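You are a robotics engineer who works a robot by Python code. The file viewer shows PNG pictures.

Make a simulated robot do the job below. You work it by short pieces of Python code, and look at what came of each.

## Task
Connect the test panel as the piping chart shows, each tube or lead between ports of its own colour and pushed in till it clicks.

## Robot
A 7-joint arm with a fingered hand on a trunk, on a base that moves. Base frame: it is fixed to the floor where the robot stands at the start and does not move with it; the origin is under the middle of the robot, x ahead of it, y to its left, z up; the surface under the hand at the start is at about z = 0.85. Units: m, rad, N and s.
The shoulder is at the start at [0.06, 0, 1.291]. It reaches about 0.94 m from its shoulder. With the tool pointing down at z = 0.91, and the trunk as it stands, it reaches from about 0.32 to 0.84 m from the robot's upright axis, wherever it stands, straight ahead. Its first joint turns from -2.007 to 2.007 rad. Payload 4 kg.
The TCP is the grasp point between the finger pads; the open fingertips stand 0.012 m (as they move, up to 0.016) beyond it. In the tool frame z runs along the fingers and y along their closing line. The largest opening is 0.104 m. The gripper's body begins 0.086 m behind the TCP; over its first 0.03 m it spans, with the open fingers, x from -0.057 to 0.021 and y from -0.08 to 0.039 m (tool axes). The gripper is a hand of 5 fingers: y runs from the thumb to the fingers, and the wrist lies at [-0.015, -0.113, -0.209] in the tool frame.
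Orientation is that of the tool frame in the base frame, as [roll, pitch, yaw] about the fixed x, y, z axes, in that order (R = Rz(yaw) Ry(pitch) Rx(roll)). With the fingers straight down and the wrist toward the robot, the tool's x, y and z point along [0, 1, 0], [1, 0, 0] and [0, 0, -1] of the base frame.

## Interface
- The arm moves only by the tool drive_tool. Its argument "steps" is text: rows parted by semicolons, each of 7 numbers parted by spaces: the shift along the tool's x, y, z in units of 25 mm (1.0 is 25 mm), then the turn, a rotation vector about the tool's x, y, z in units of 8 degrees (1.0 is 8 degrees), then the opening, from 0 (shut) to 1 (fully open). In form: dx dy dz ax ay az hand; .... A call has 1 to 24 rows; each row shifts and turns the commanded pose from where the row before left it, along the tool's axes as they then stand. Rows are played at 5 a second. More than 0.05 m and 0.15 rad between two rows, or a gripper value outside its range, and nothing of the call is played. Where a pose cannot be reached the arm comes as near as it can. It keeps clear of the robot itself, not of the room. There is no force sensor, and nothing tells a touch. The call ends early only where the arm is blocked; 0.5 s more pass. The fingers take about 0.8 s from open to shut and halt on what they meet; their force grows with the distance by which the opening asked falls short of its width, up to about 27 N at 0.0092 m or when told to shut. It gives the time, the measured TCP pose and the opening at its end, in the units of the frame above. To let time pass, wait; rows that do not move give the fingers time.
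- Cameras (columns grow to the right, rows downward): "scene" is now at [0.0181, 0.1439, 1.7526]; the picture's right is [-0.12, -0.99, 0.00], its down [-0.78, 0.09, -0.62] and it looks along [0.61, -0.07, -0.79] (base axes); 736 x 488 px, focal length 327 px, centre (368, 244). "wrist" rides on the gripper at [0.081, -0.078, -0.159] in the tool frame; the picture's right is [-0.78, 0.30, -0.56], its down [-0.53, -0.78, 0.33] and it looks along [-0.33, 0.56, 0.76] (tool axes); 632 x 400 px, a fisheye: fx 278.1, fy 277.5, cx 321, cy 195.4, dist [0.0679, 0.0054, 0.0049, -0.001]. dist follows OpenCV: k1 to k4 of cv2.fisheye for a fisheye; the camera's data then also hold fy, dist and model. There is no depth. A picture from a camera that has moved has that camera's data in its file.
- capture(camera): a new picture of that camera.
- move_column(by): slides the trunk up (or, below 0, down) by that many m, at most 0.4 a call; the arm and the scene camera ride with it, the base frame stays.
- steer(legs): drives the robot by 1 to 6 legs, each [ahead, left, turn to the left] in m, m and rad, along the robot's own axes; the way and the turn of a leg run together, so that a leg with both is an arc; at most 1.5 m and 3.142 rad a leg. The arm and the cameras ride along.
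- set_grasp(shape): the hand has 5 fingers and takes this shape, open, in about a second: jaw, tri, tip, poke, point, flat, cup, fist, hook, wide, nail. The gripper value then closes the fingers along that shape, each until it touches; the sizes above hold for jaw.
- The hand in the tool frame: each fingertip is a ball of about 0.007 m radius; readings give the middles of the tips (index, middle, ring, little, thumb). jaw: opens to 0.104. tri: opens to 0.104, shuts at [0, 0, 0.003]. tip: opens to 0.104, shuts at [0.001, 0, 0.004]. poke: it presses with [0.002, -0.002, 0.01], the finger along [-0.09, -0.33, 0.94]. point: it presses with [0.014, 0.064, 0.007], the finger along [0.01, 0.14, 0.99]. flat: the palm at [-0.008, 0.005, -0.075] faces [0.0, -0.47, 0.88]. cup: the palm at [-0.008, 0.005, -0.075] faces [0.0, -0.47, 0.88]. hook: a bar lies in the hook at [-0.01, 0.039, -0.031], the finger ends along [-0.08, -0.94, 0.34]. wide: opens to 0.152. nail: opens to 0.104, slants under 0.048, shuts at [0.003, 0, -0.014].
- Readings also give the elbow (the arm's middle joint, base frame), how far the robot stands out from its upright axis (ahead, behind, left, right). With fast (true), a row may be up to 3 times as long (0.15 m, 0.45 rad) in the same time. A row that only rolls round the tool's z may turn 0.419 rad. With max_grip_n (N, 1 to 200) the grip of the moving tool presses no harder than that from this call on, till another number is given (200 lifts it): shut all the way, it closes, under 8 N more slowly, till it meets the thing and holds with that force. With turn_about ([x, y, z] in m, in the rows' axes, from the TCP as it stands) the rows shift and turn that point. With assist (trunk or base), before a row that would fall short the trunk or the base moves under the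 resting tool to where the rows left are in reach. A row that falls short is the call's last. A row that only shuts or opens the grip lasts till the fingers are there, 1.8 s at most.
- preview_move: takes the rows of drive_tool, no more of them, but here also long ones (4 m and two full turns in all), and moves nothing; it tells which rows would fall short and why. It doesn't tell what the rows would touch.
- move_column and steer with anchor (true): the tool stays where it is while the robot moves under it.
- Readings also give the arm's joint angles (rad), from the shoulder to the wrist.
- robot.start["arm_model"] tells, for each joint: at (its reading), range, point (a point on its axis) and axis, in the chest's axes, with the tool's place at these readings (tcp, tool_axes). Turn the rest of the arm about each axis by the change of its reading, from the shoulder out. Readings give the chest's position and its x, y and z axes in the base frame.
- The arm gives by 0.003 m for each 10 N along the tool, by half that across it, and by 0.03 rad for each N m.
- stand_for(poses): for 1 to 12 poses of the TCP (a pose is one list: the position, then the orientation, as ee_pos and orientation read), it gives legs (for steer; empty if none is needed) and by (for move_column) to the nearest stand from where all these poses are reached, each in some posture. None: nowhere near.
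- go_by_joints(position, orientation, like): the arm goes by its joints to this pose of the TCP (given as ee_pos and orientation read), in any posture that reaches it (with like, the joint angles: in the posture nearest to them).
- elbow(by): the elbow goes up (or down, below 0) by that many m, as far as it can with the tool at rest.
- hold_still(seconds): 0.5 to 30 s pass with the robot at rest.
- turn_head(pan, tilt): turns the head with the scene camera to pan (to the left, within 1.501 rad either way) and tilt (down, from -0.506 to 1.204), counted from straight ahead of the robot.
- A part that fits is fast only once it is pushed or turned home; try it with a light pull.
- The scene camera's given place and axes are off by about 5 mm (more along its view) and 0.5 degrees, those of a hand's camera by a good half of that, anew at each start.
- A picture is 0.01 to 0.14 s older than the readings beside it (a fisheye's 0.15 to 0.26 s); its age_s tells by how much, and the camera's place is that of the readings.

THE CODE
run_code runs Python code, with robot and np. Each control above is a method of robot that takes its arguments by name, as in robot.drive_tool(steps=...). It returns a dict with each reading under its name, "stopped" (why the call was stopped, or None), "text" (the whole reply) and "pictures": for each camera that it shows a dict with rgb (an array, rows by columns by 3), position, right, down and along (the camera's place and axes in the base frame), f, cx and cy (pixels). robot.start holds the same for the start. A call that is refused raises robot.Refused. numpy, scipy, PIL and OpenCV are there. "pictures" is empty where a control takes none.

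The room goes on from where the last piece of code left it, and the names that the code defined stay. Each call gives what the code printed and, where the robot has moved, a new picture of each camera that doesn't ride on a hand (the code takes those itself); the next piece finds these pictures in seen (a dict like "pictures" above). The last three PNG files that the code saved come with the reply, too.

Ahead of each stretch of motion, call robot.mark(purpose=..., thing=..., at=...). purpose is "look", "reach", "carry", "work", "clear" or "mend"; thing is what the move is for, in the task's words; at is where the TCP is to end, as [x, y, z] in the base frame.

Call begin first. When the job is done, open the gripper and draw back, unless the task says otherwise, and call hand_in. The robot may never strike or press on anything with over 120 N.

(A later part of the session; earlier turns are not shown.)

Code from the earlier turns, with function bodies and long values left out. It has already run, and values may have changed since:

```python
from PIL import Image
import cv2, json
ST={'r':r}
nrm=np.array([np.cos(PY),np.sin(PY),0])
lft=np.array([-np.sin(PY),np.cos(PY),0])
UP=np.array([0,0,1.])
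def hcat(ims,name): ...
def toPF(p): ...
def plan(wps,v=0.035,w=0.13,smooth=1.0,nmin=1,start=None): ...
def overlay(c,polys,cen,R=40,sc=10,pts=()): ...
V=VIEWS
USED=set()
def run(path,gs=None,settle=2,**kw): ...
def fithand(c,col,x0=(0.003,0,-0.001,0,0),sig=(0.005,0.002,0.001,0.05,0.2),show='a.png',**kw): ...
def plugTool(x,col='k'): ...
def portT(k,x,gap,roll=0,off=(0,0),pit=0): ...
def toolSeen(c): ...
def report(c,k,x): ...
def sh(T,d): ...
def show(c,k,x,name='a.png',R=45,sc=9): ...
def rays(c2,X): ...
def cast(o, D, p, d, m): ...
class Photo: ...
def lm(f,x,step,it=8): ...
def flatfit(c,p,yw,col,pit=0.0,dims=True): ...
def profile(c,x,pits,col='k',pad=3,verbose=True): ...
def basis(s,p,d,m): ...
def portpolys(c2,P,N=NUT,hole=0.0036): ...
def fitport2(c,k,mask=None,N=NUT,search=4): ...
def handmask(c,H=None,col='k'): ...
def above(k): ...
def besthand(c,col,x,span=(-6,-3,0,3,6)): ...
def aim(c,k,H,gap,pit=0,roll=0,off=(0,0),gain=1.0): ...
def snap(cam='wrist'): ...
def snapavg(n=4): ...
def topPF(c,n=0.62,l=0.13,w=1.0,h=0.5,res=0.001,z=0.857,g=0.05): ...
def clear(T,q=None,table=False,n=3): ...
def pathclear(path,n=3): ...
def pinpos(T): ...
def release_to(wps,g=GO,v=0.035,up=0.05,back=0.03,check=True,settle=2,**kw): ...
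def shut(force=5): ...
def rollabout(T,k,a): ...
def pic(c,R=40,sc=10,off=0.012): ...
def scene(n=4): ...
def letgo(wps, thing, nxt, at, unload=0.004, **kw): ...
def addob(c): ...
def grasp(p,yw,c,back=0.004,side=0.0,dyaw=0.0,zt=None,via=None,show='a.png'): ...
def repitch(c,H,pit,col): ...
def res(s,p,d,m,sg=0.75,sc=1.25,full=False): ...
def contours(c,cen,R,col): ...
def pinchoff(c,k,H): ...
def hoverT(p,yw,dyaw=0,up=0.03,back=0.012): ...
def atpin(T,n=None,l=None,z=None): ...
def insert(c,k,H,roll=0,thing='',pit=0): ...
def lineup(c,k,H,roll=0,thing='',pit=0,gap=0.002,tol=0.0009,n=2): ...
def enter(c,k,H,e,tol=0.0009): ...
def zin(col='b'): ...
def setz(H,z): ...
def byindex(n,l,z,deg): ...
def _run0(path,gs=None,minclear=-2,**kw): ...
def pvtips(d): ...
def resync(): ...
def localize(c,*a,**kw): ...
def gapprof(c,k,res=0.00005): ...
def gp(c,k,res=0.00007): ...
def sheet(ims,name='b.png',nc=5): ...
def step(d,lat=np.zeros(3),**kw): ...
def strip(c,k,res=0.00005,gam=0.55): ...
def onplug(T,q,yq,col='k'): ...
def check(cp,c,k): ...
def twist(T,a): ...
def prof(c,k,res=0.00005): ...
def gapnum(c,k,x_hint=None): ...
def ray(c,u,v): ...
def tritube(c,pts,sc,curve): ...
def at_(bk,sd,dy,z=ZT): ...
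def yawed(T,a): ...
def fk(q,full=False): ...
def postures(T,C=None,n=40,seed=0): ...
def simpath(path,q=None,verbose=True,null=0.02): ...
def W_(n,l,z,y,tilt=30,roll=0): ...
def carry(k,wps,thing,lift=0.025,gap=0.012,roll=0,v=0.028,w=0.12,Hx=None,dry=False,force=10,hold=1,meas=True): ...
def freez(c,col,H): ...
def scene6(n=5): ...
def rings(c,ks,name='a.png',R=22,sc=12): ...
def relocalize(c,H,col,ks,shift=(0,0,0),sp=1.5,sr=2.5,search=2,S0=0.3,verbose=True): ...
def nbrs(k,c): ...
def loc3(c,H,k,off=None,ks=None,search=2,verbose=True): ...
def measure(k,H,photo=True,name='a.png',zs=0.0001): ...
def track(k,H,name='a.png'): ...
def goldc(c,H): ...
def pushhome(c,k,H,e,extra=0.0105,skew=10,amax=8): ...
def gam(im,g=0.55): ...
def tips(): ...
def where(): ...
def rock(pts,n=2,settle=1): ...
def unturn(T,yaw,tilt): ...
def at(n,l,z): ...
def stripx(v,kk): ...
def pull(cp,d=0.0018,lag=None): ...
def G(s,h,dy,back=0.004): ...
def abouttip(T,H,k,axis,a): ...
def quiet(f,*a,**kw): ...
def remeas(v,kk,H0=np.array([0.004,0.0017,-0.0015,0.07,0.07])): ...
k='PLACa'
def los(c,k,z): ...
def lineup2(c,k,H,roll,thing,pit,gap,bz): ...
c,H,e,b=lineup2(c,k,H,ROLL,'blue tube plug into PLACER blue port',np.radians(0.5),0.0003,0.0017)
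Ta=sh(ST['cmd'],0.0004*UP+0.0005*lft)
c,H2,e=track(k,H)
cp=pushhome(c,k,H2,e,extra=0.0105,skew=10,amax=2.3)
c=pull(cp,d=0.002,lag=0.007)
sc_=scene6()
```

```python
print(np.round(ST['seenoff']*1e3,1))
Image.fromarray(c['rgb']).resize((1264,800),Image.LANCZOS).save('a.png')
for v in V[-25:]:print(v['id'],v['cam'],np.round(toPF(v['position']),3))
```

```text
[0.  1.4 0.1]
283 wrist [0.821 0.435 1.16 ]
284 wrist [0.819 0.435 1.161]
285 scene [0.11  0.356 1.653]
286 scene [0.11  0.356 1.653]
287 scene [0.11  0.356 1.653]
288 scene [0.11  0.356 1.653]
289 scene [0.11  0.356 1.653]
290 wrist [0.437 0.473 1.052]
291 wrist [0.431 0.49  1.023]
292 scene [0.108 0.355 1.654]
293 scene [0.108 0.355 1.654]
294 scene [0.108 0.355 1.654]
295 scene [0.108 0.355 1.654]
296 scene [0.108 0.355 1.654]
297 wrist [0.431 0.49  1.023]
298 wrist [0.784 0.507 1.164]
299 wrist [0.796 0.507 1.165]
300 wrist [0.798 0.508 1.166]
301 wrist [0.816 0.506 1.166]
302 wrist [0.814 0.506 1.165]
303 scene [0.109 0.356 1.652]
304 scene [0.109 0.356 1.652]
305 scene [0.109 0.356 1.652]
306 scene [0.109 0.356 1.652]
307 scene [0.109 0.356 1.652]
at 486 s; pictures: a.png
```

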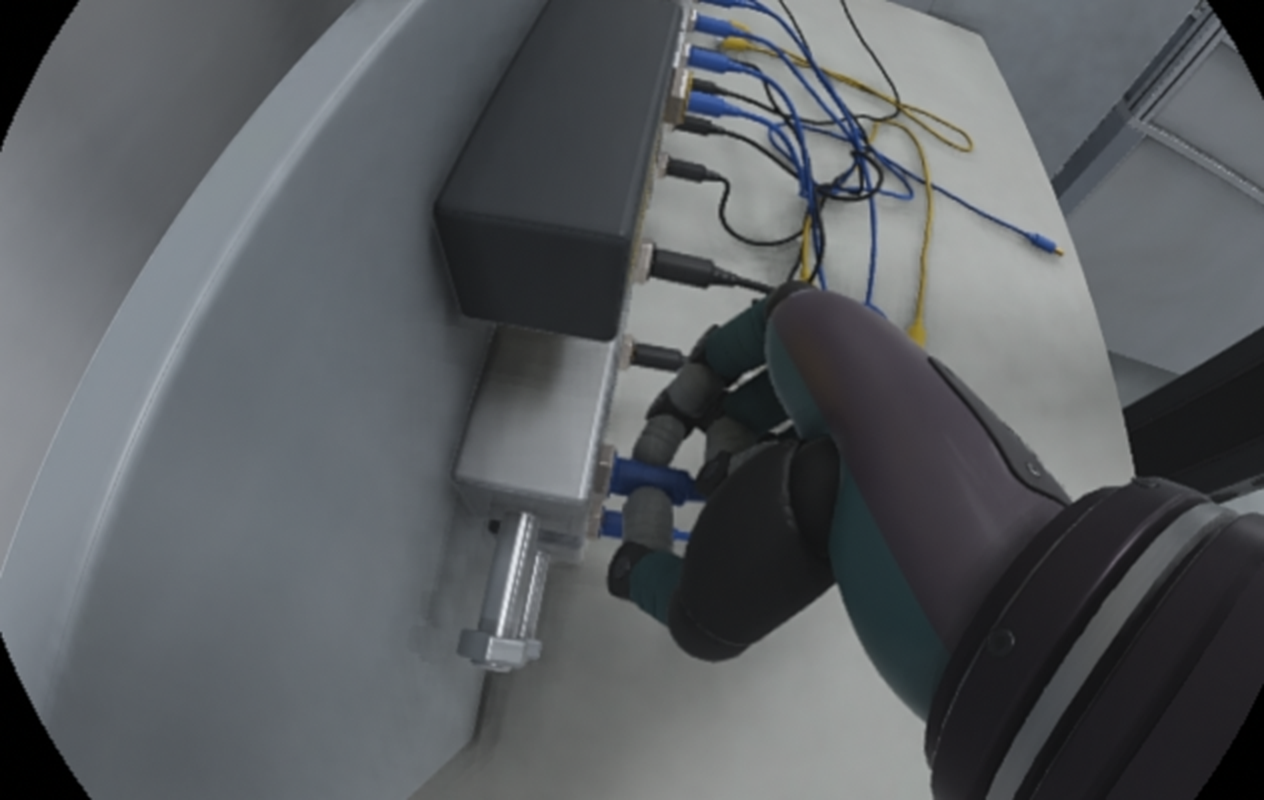

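```python
USED.add('PLACa');byid={v['id']:v for v in V}
def crop(c,box,sc=5,g=0.8):
    a=np.clip(c['rgb'].astype(float)/200,0,1)**g*255
    im=Image.fromarray(a.astype(np.uint8)).crop(box);return im.resize((im.width*sc,im.height*sc),Image.LANCZOS)
c=snapavg(8)
hcat([crop(c,(350,0,510,190),5),crop(byid[298],(330,0,490,190),5)],'a.png')
hcat([crop(byid[284],(340,20,500,210),5),crop(byid[268],(330,20,490,210),5)],'b.png')
```

```text
at 486 s; pictures: a.png, b.png
```

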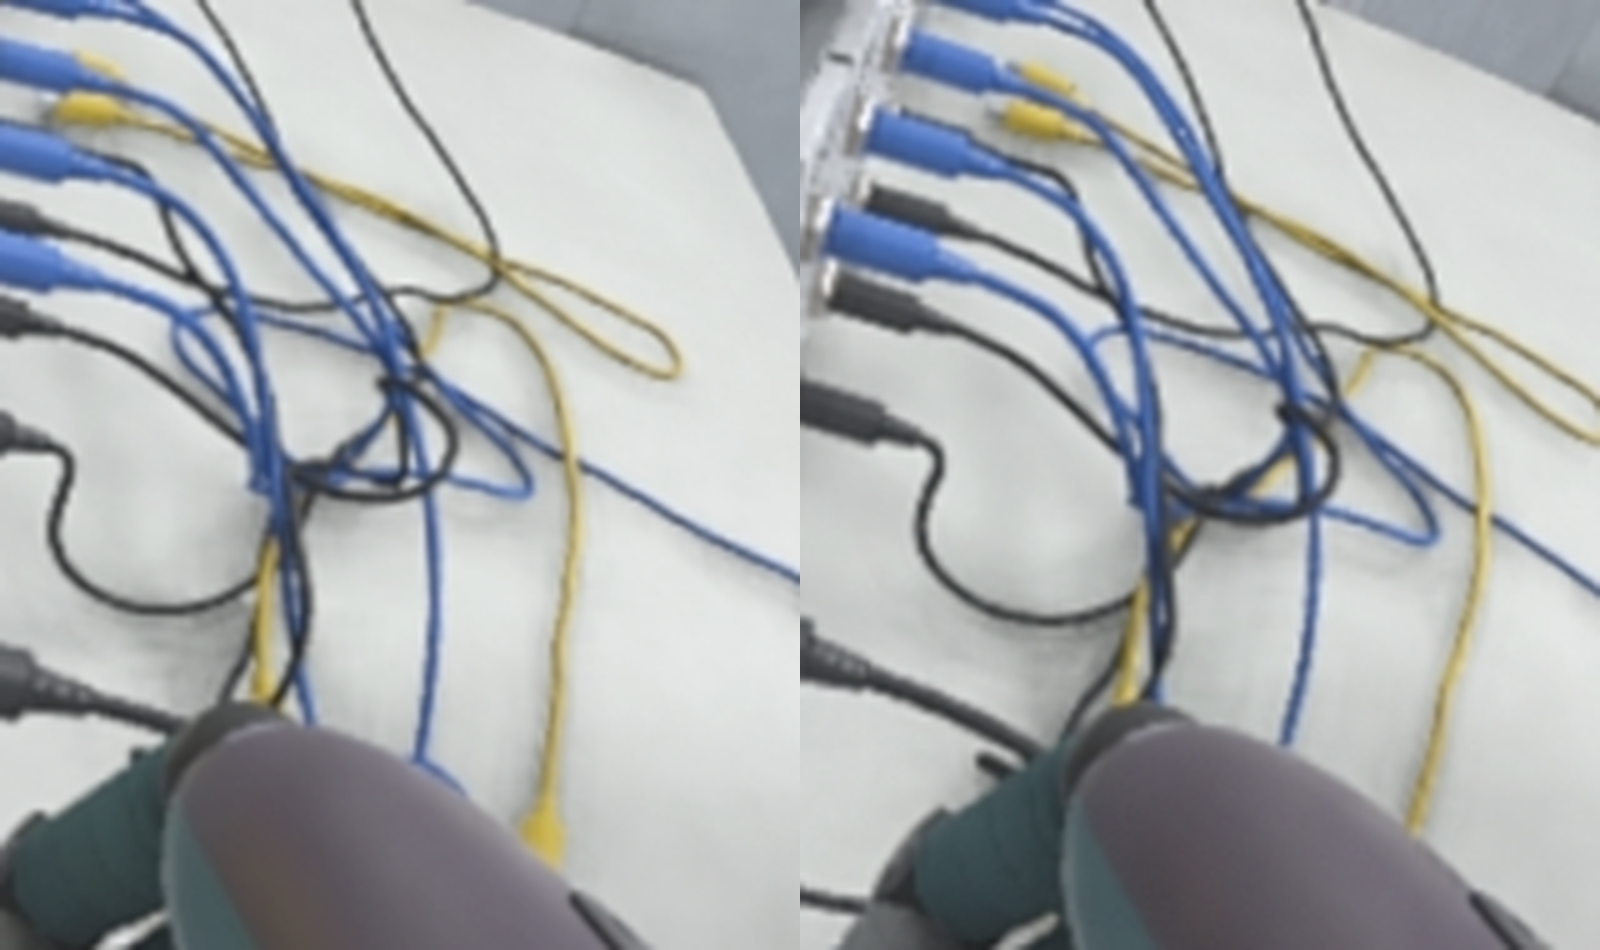

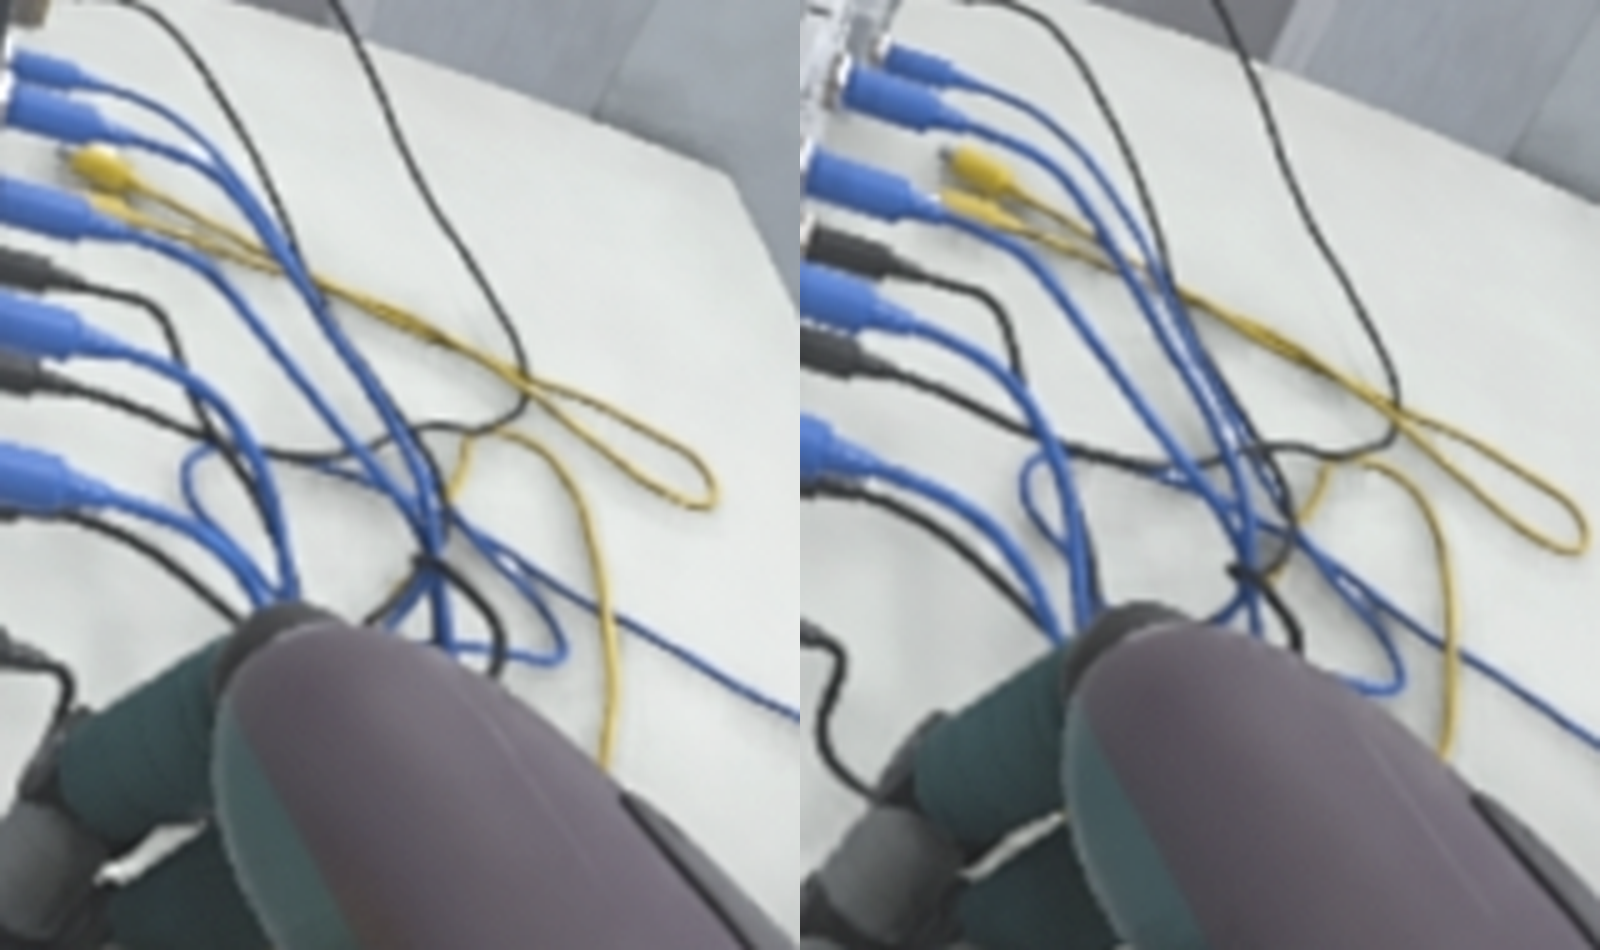

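```python
W=[W_(0.66,0.38,1.0,5,roll=3),W_(0.575,0.30,0.955,20)]
letgo(W,'blue tube at PLACER','yellow lead',W[-1][:3,3],up=0.025,back=0.04,unload=0.002,w=0.14,v=0.038)
cl=snapavg(8);crop(cl,(130,0,450,300),5).save('a.png')
sc_=scene6();topPF(sc_,n=0.63,l=0.19,w=0.9,h=0.54,res=0.00056).save('b.png')
```

```text
clear [(19, 'plugPLACa', 'iDIP', 0), (20, 'PLAC', 'tIP', 0), (30, 'plugPLACb', 'iPIP', 0)] 9
t 487.3 tcp [0.8369 0.3808 0.9772] err mm [-1.5 -0.7 -1. ] deg [-0.03  0.13  0.17] open 0.022 q [-0.11  1.44  1.17  0.78  1.37 -1.7  -0.28] stopped None
t 490.0 tcp [0.602  0.2516 0.9412] err mm [-1.8  1.  -0.7] deg [ 0.06 -0.13 -0.18] open 0.0231 q [ 0.51  1.22  1.08  2.2   1.04 -1.6   0.12] stopped None
at 490 s; pictures: scene, a.png, b.png
```

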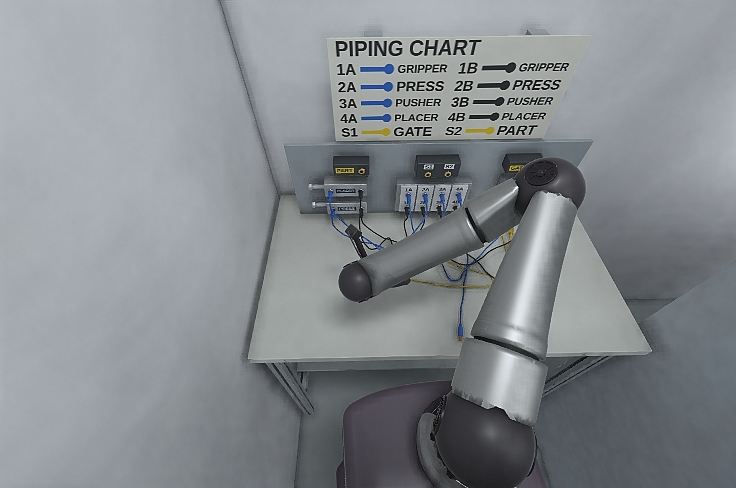

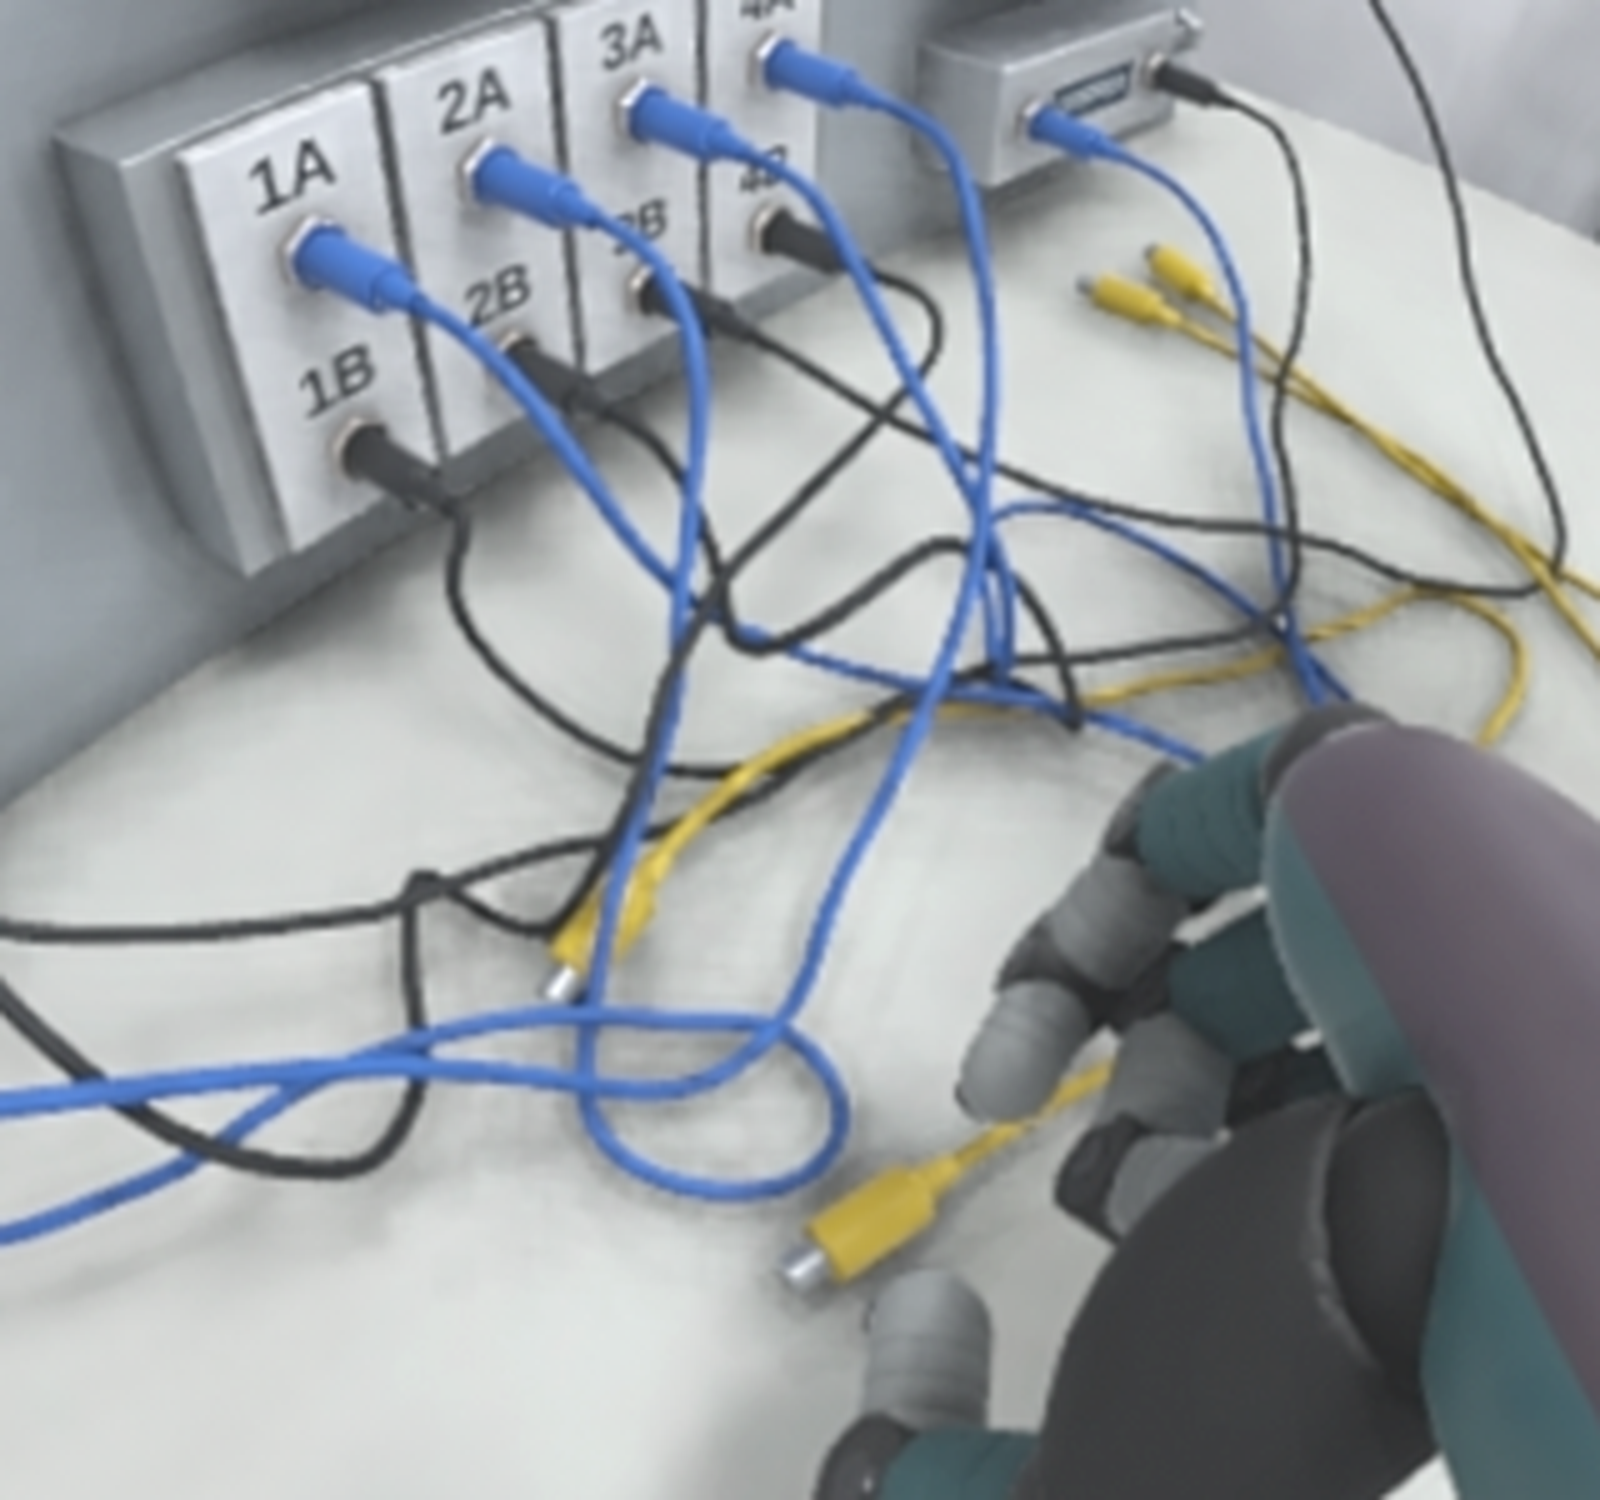

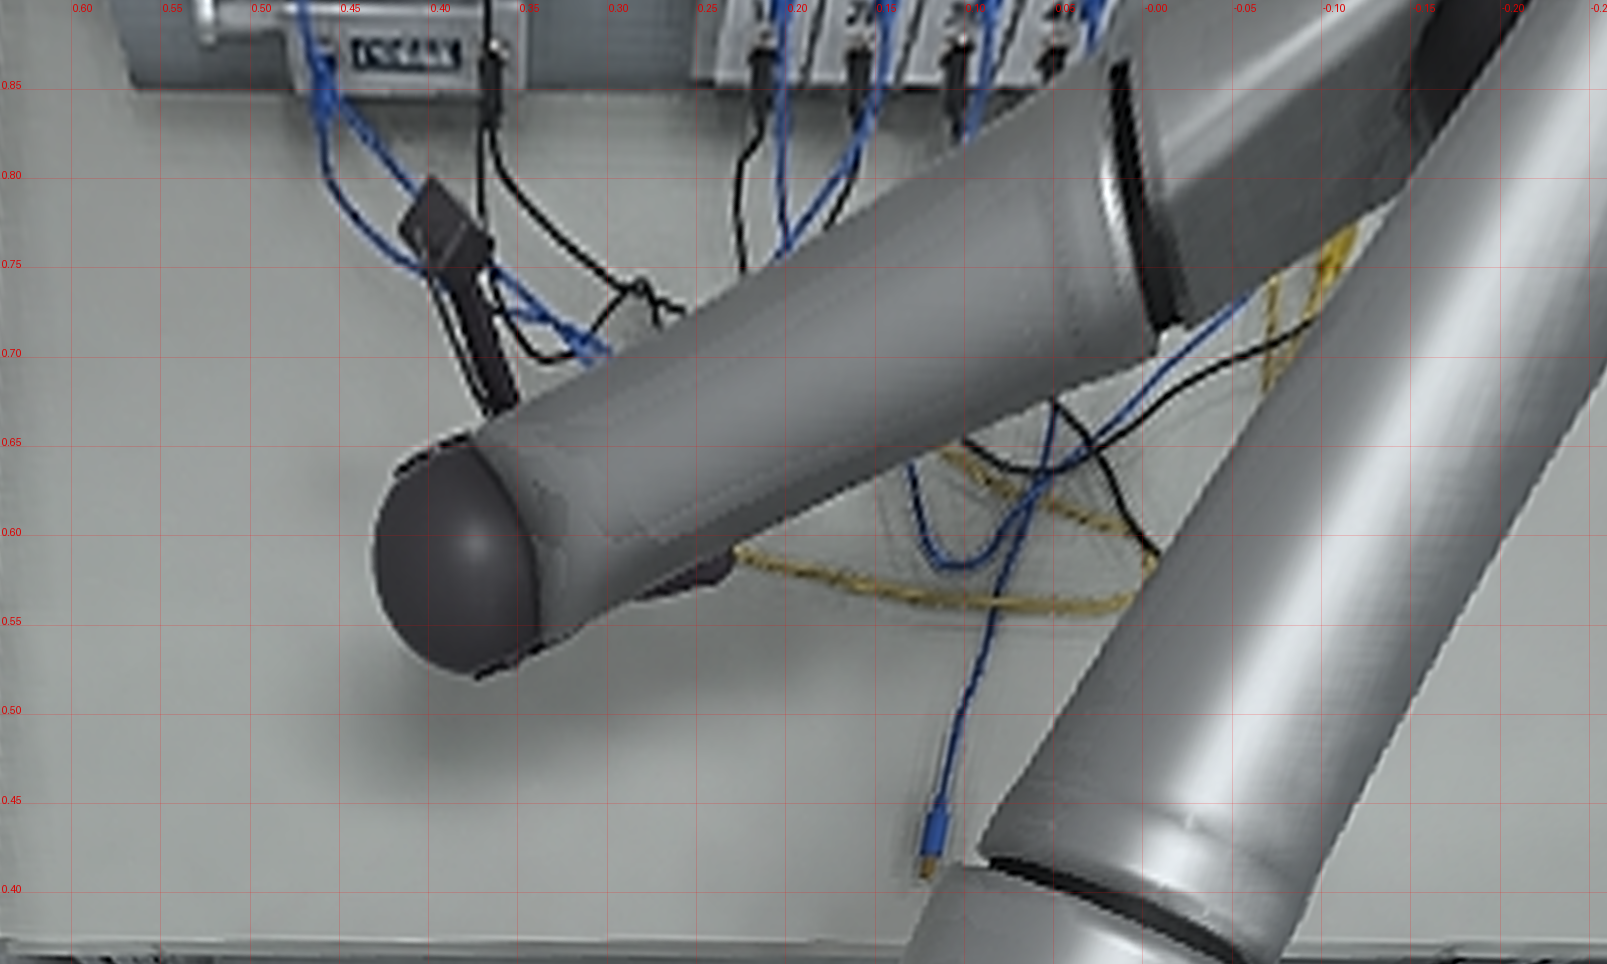

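```python
cl=snapavg(16)
def crop2(c,box,sc=10,g=0.7):
    a=c['rgb'].astype(np.float32);b=cv2.GaussianBlur(a,(0,0),1.0);a=a+0.7*(a-b)
    a=np.clip(a/200,0,1)**g*255
    im=Image.fromarray(a.astype(np.uint8)).crop(box);return im.resize((im.width*sc,im.height*sc),Image.BICUBIC)
crop2(cl,(200,90,360,220),10).save('a.png');crop2(cl,(310,60,470,170),10).save('b.png')
```

```text
at 490 s; pictures: a.png, b.png
```

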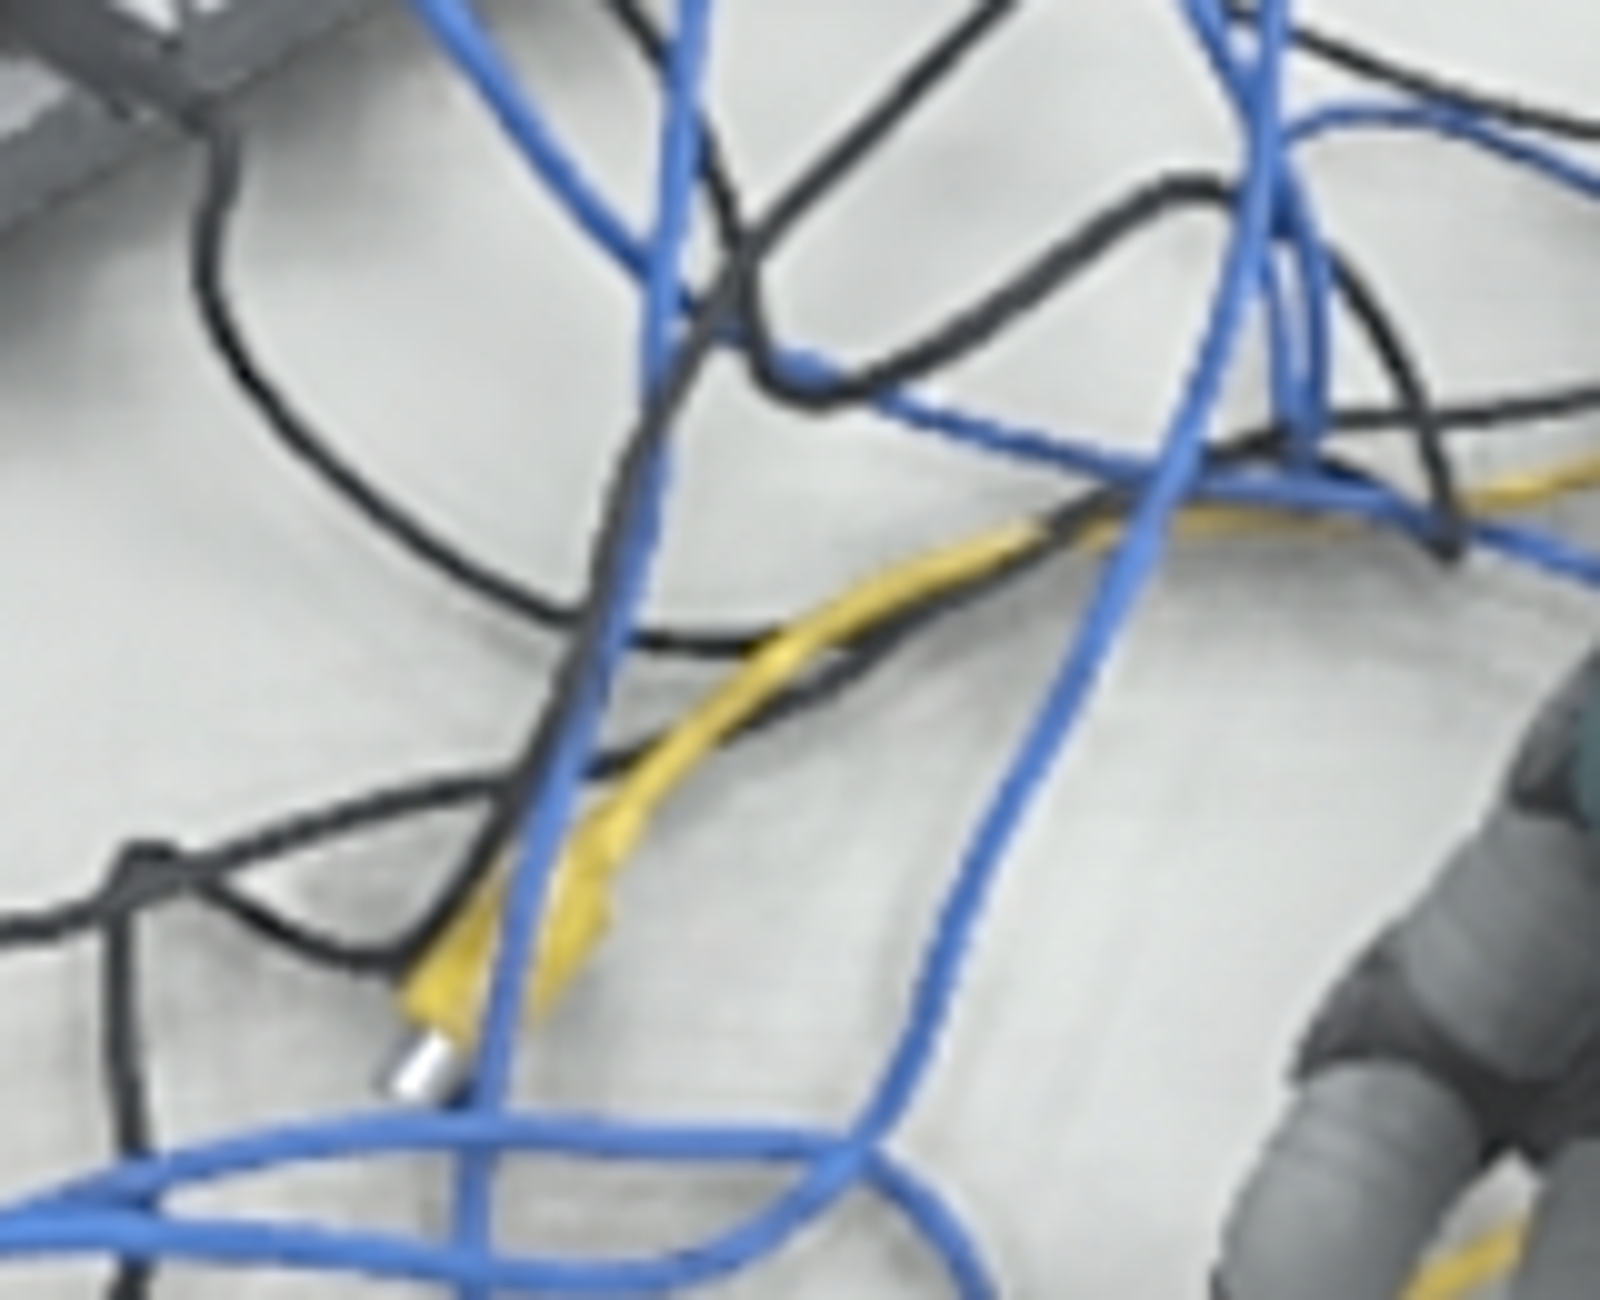

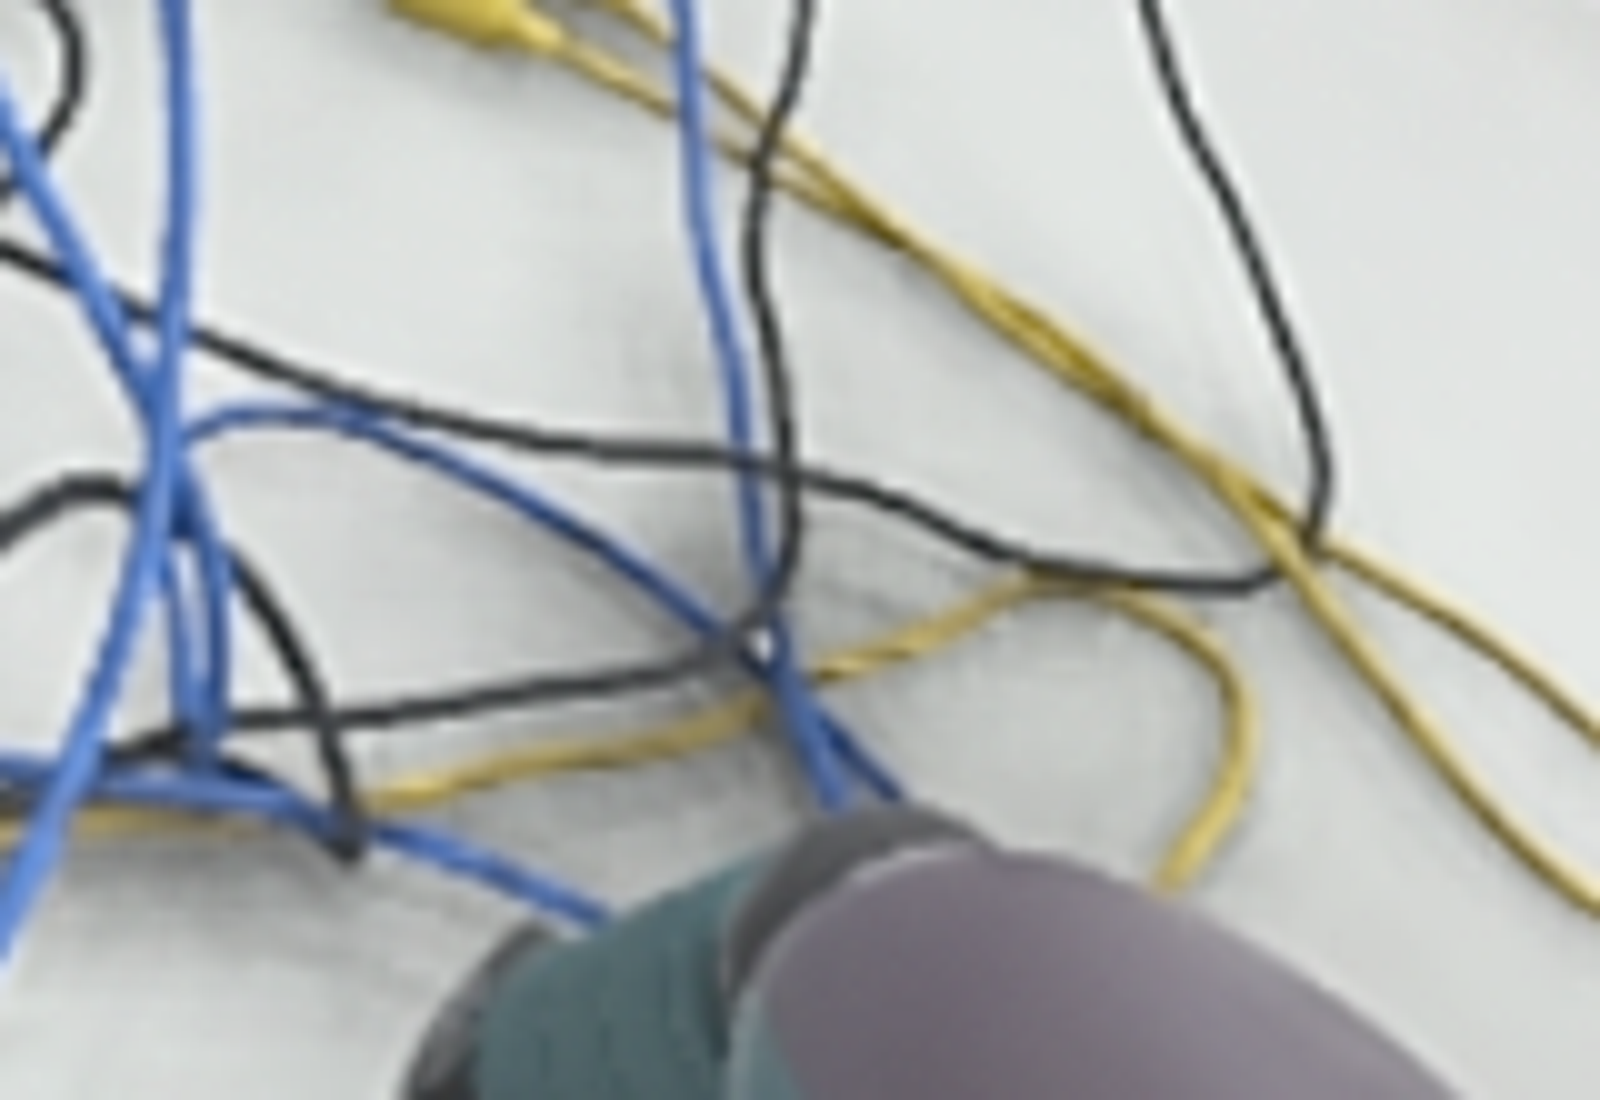

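```python
print(zin('y'),zin('b'))
for kk,nb in [('S2',None),('S2','S1'),('S1',None),('S1','S2'),('PART',None),('GATE','PUSHa'),('PUSHa',None)]:
    if nb:USED.add(nb)
    for pit in (0,4,8):
        Hy=np.array([0.004,0.0017,-0.0005,np.radians(7),np.radians(pit)])
        print(kk,nb,'pit',pit,[(r_,clear(portT(kk,Hy,-0.012,roll=np.radians(r_)),n=2)) for r_ in (-15,0,15)])
    if nb:USED.discard(nb)
```

```text
-0.029733576733194288 -0.03073357673319429
S2 None pit 0 [(-15, [(9, 'S', 'tIP'), (35, 'chart', 'cam')]), (0, [(9, 'S', 'tIP'), (35, 'chart', 'cam')]), (15, [(9, 'S', 'tIP'), (35, 'chart', 'cam')])]
S2 None pit 4 [(-15, [(9, 'S', 'tIP'), (23, 'chart', 'cam')]), (0, [(9, 'S', 'tIP'), (23, 'chart', 'cam')]), (15, [(9, 'S', 'tIP'), (23, 'chart', 'cam')])]
S2 None pit 8 [(-15, [(8, 'S', 'tIP'), (11, 'chart', 'cam')]), (0, [(8, 'S', 'tIP'), (11, 'chart', 'cam')]), (15, [(8, 'S', 'tIP'), (11, 'chart', 'cam')])]
S2 S1 pit 0 [(-15, [(4, 'plugS1', 'tMCP'), (9, 'S', 'tIP')]), (0, [(8, 'plugS1', 'tIP'), (9, 'S', 'tIP')]), (15, [(9, 'S', 'tIP'), (14, 'plugS1', 'tIP')])]
S2 S1 pit 4 [(-15, [(5, 'plugS1', 'tMCP'), (9, 'S', 'tIP')]), (0, [(8, 'plugS1', 'tIP'), (9, 'S', 'tIP')]), (15, [(9, 'S', 'tIP'), (14, 'plugS1', 'tIP')])]
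S2 S1 pit 8 [(-15, [(6, 'plugS1', 'tMCP'), (8, 'S', 'tIP')]), (0, [(8, 'S', 'tIP'), (8, 'plugS1', 'tIP')]), (15, [(8, 'S', 'tIP'), (11, 'chart', 'cam')])]
S1 None pit 0 [(-15, [(9, 'S', 'tIP'), (35, 'chart', 'cam')]), (0, [(9, 'S', 'tIP'), (35, 'chart', 'cam')]), (15, [(9, 'S', 'tIP'), (35, 'chart', 'cam')])]
S1 None pit 4 [(-15, [(9, 'S', 'tIP'), (23, 'chart', 'cam')]), (0, [(9, 'S', 'tIP'), (23, 'chart', 'cam')]), (15, [(9, 'S', 'tIP'), (23, 'chart', 'cam')])]
S1 None pit 8 [(-15, [(8, 'S', 'tIP'), (11, 'chart', 'cam')]), (0, [(8, 'S', 'tIP'), (11, 'chart', 'cam')]), (15, [(8, 'S', 'tIP'), (11, 'chart', 'cam')])]
S1 S2 pit 0 [(-15, [(9, 'S', 'tIP'), (16, 'plugS2', 'iDIP')]), (0, [(5, 'plugS2', 'iPIP'), (9, 'S', 'tIP')]), (15, [(-9, 'plugS2', 'iPIP'), (9, 'S', 'tIP')])]
S1 S2 pit 4 [(-15, [(9, 'S', 'tIP'), (16, 'plugS2', 'iDIP')]), (0, [(6, 'plugS2', 'iPIP'), (9, 'S', 'tIP')]), (15, [(-7, 'plugS2', 'iPIP'), (9, 'S', 'tIP')])]
S1 S2 pit 8 [(-15, [(8, 'S', 'tIP'), (11, 'chart', 'cam')]), (0, [(7, 'plugS2', 'iPIP'), (8, 'S', 'tIP')]), (15, [(-6, 'plugS2', 'iPIP'), (8, 'S', 'tIP')])]
PART None pit 0 [(-15, [(9, 'PART', 'tIP'), (46, 'PLAC', 'tIP')]), (0, [(9, 'PART', 'tIP'), (40, 'chart', 'cam')]), (15, [(9, 'PART', 'tIP'), (35, 'chart', 'cam')])]
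PART None pit 4 [(-15, [(8, 'PART', 'tIP'), (46, 'PLAC', 'tIP')]), (0, [(8, 'PART', 'tIP'), (28, 'chart', 'cam')]), (15, [(8, 'PART', 'tIP'), (23, 'chart', 'cam')])]
PART None pit 8 [(-15, [(8, 'PART', 'tIP'), (46, 'PLAC', 'tIP')]), (0, [(8, 'PART', 'tIP'), (18, 'chart', 'cam')]), (15, [(8, 'PART', 'tIP'), (11, 'chart', 'cam')])]
GATE PUSHa pit 0 [(-15, [(9, 'GATE', 'tIP'), (35, 'chart', 'cam')]), (0, [(9, 'GATE', 'tIP'), (35, 'chart', 'cam')]), (15, [(9, 'GATE', 'tIP'), (35, 'chart', 'cam')])]
GATE PUSHa pit 4 [(-15, [(9, 'GATE', 'tIP'), (23, 'chart', 'cam')]), (0, [(9, 'GATE', 'tIP'), (23, 'chart', 'cam')]), (15, [(9, 'GATE', 'tIP'), (23, 'chart', 'cam')])]
GATE PUSHa pit 8 [(-15, [(8, 'GATE', 'tIP'), (11, 'chart', 'cam')]), (0, [(8, 'GATE', 'tIP'), (11, 'chart', 'cam')]), (15, [(8, 'GATE', 'tIP'), (11, 'chart', 'cam')])]
PUSHa None pit 0 [(-15, [(16, 'PUSH', 'tIP'), (34, 'GATE', 'tB')]), (0, [(16, 'PUSH', 'tIP'), (27, 'plugPUSHb', 'iPIP')]), (15, [(14, 'PUSH', 'tIP'), (21, 'plugPUSHb', 'iPIP')])]
PUSHa None pit 4 [(-15, [(16, 'PUSH', 'tIP'), (26, 'chart', 'cam')]), (0, [(15, 'PUSH', 'tIP'), (26, 'GATE', 'tB')]), (15, [(13, 'PUSH', 'tIP'), (20, 'GATE', 'tMCP')])]
PUSHa None pit 8 [(-15, [(14, 'chart', 'cam'), (15, 'PUSH', 'tIP')]), (0, [(14, 'chart', 'cam'), (15, 'PUSH', 'tIP')]), (15, [(13, 'PUSH', 'tIP'), (14, 'chart', 'cam')])]
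at 490 s; pictures: none, as the robot has not moved
```

```python
byid={v['id']:v for v in V}
def yel(c):
    a=c['rgb'].astype(np.float32);return (a[...,0]+a[...,1])/2-a[...,2]
ims=[]
from scipy import ndimage as ndi
cand=[]
for v in V:
    if v['cam']!='wrist':continue
    y=yel(v)>55;y=ndi.binary_opening(y,np.ones((9,9)));lb,n=ndi.label(y)
    for i in range(1,n+1):
        m=lb==i;A=m.sum()
        if 330<A<1200:cand.append((int(A),v['id'],np.round(ndi.center_of_mass(m)[::-1]).astype(int).tolist()))
print(sorted(cand)[::-1][:40])
```

```text
[(1083, 73, [336, 341]), (1075, 49, [228, 352]), (962, 114, [281, 365]), (885, 75, [344, 361]), (884, 72, [371, 369]), (828, 69, [334, 363]), (793, 48, [214, 348]), (637, 117, [420, 392]), (566, 32, [17, 263]), (540, 150, [412, 320]), (432, 16, [350, 143]), (430, 17, [350, 142]), (422, 13, [322, 189]), (389, 12, [322, 151]), (376, 13, [323, 151]), (366, 12, [319, 189]), (365, 11, [321, 193]), (363, 145, [348, 390]), (357, 10, [322, 156]), (349, 14, [321, 167]), (344, 11, [323, 155]), (336, 15, [321, 168])]
at 490 s; pictures: none, as the robot has not moved
```

```python
L=[(73,(336,341)),(49,(228,352)),(114,(281,365)),(75,(344,361)),(69,(334,363)),(16,(350,143))]
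sheet([overlay(byid[i],[],u,44,6) for i,u in L],'a.png',3)
overlay(cl,[],(302,246),36,12).save('b.png')
```

```text
at 490 s; pictures: a.png, b.png
```

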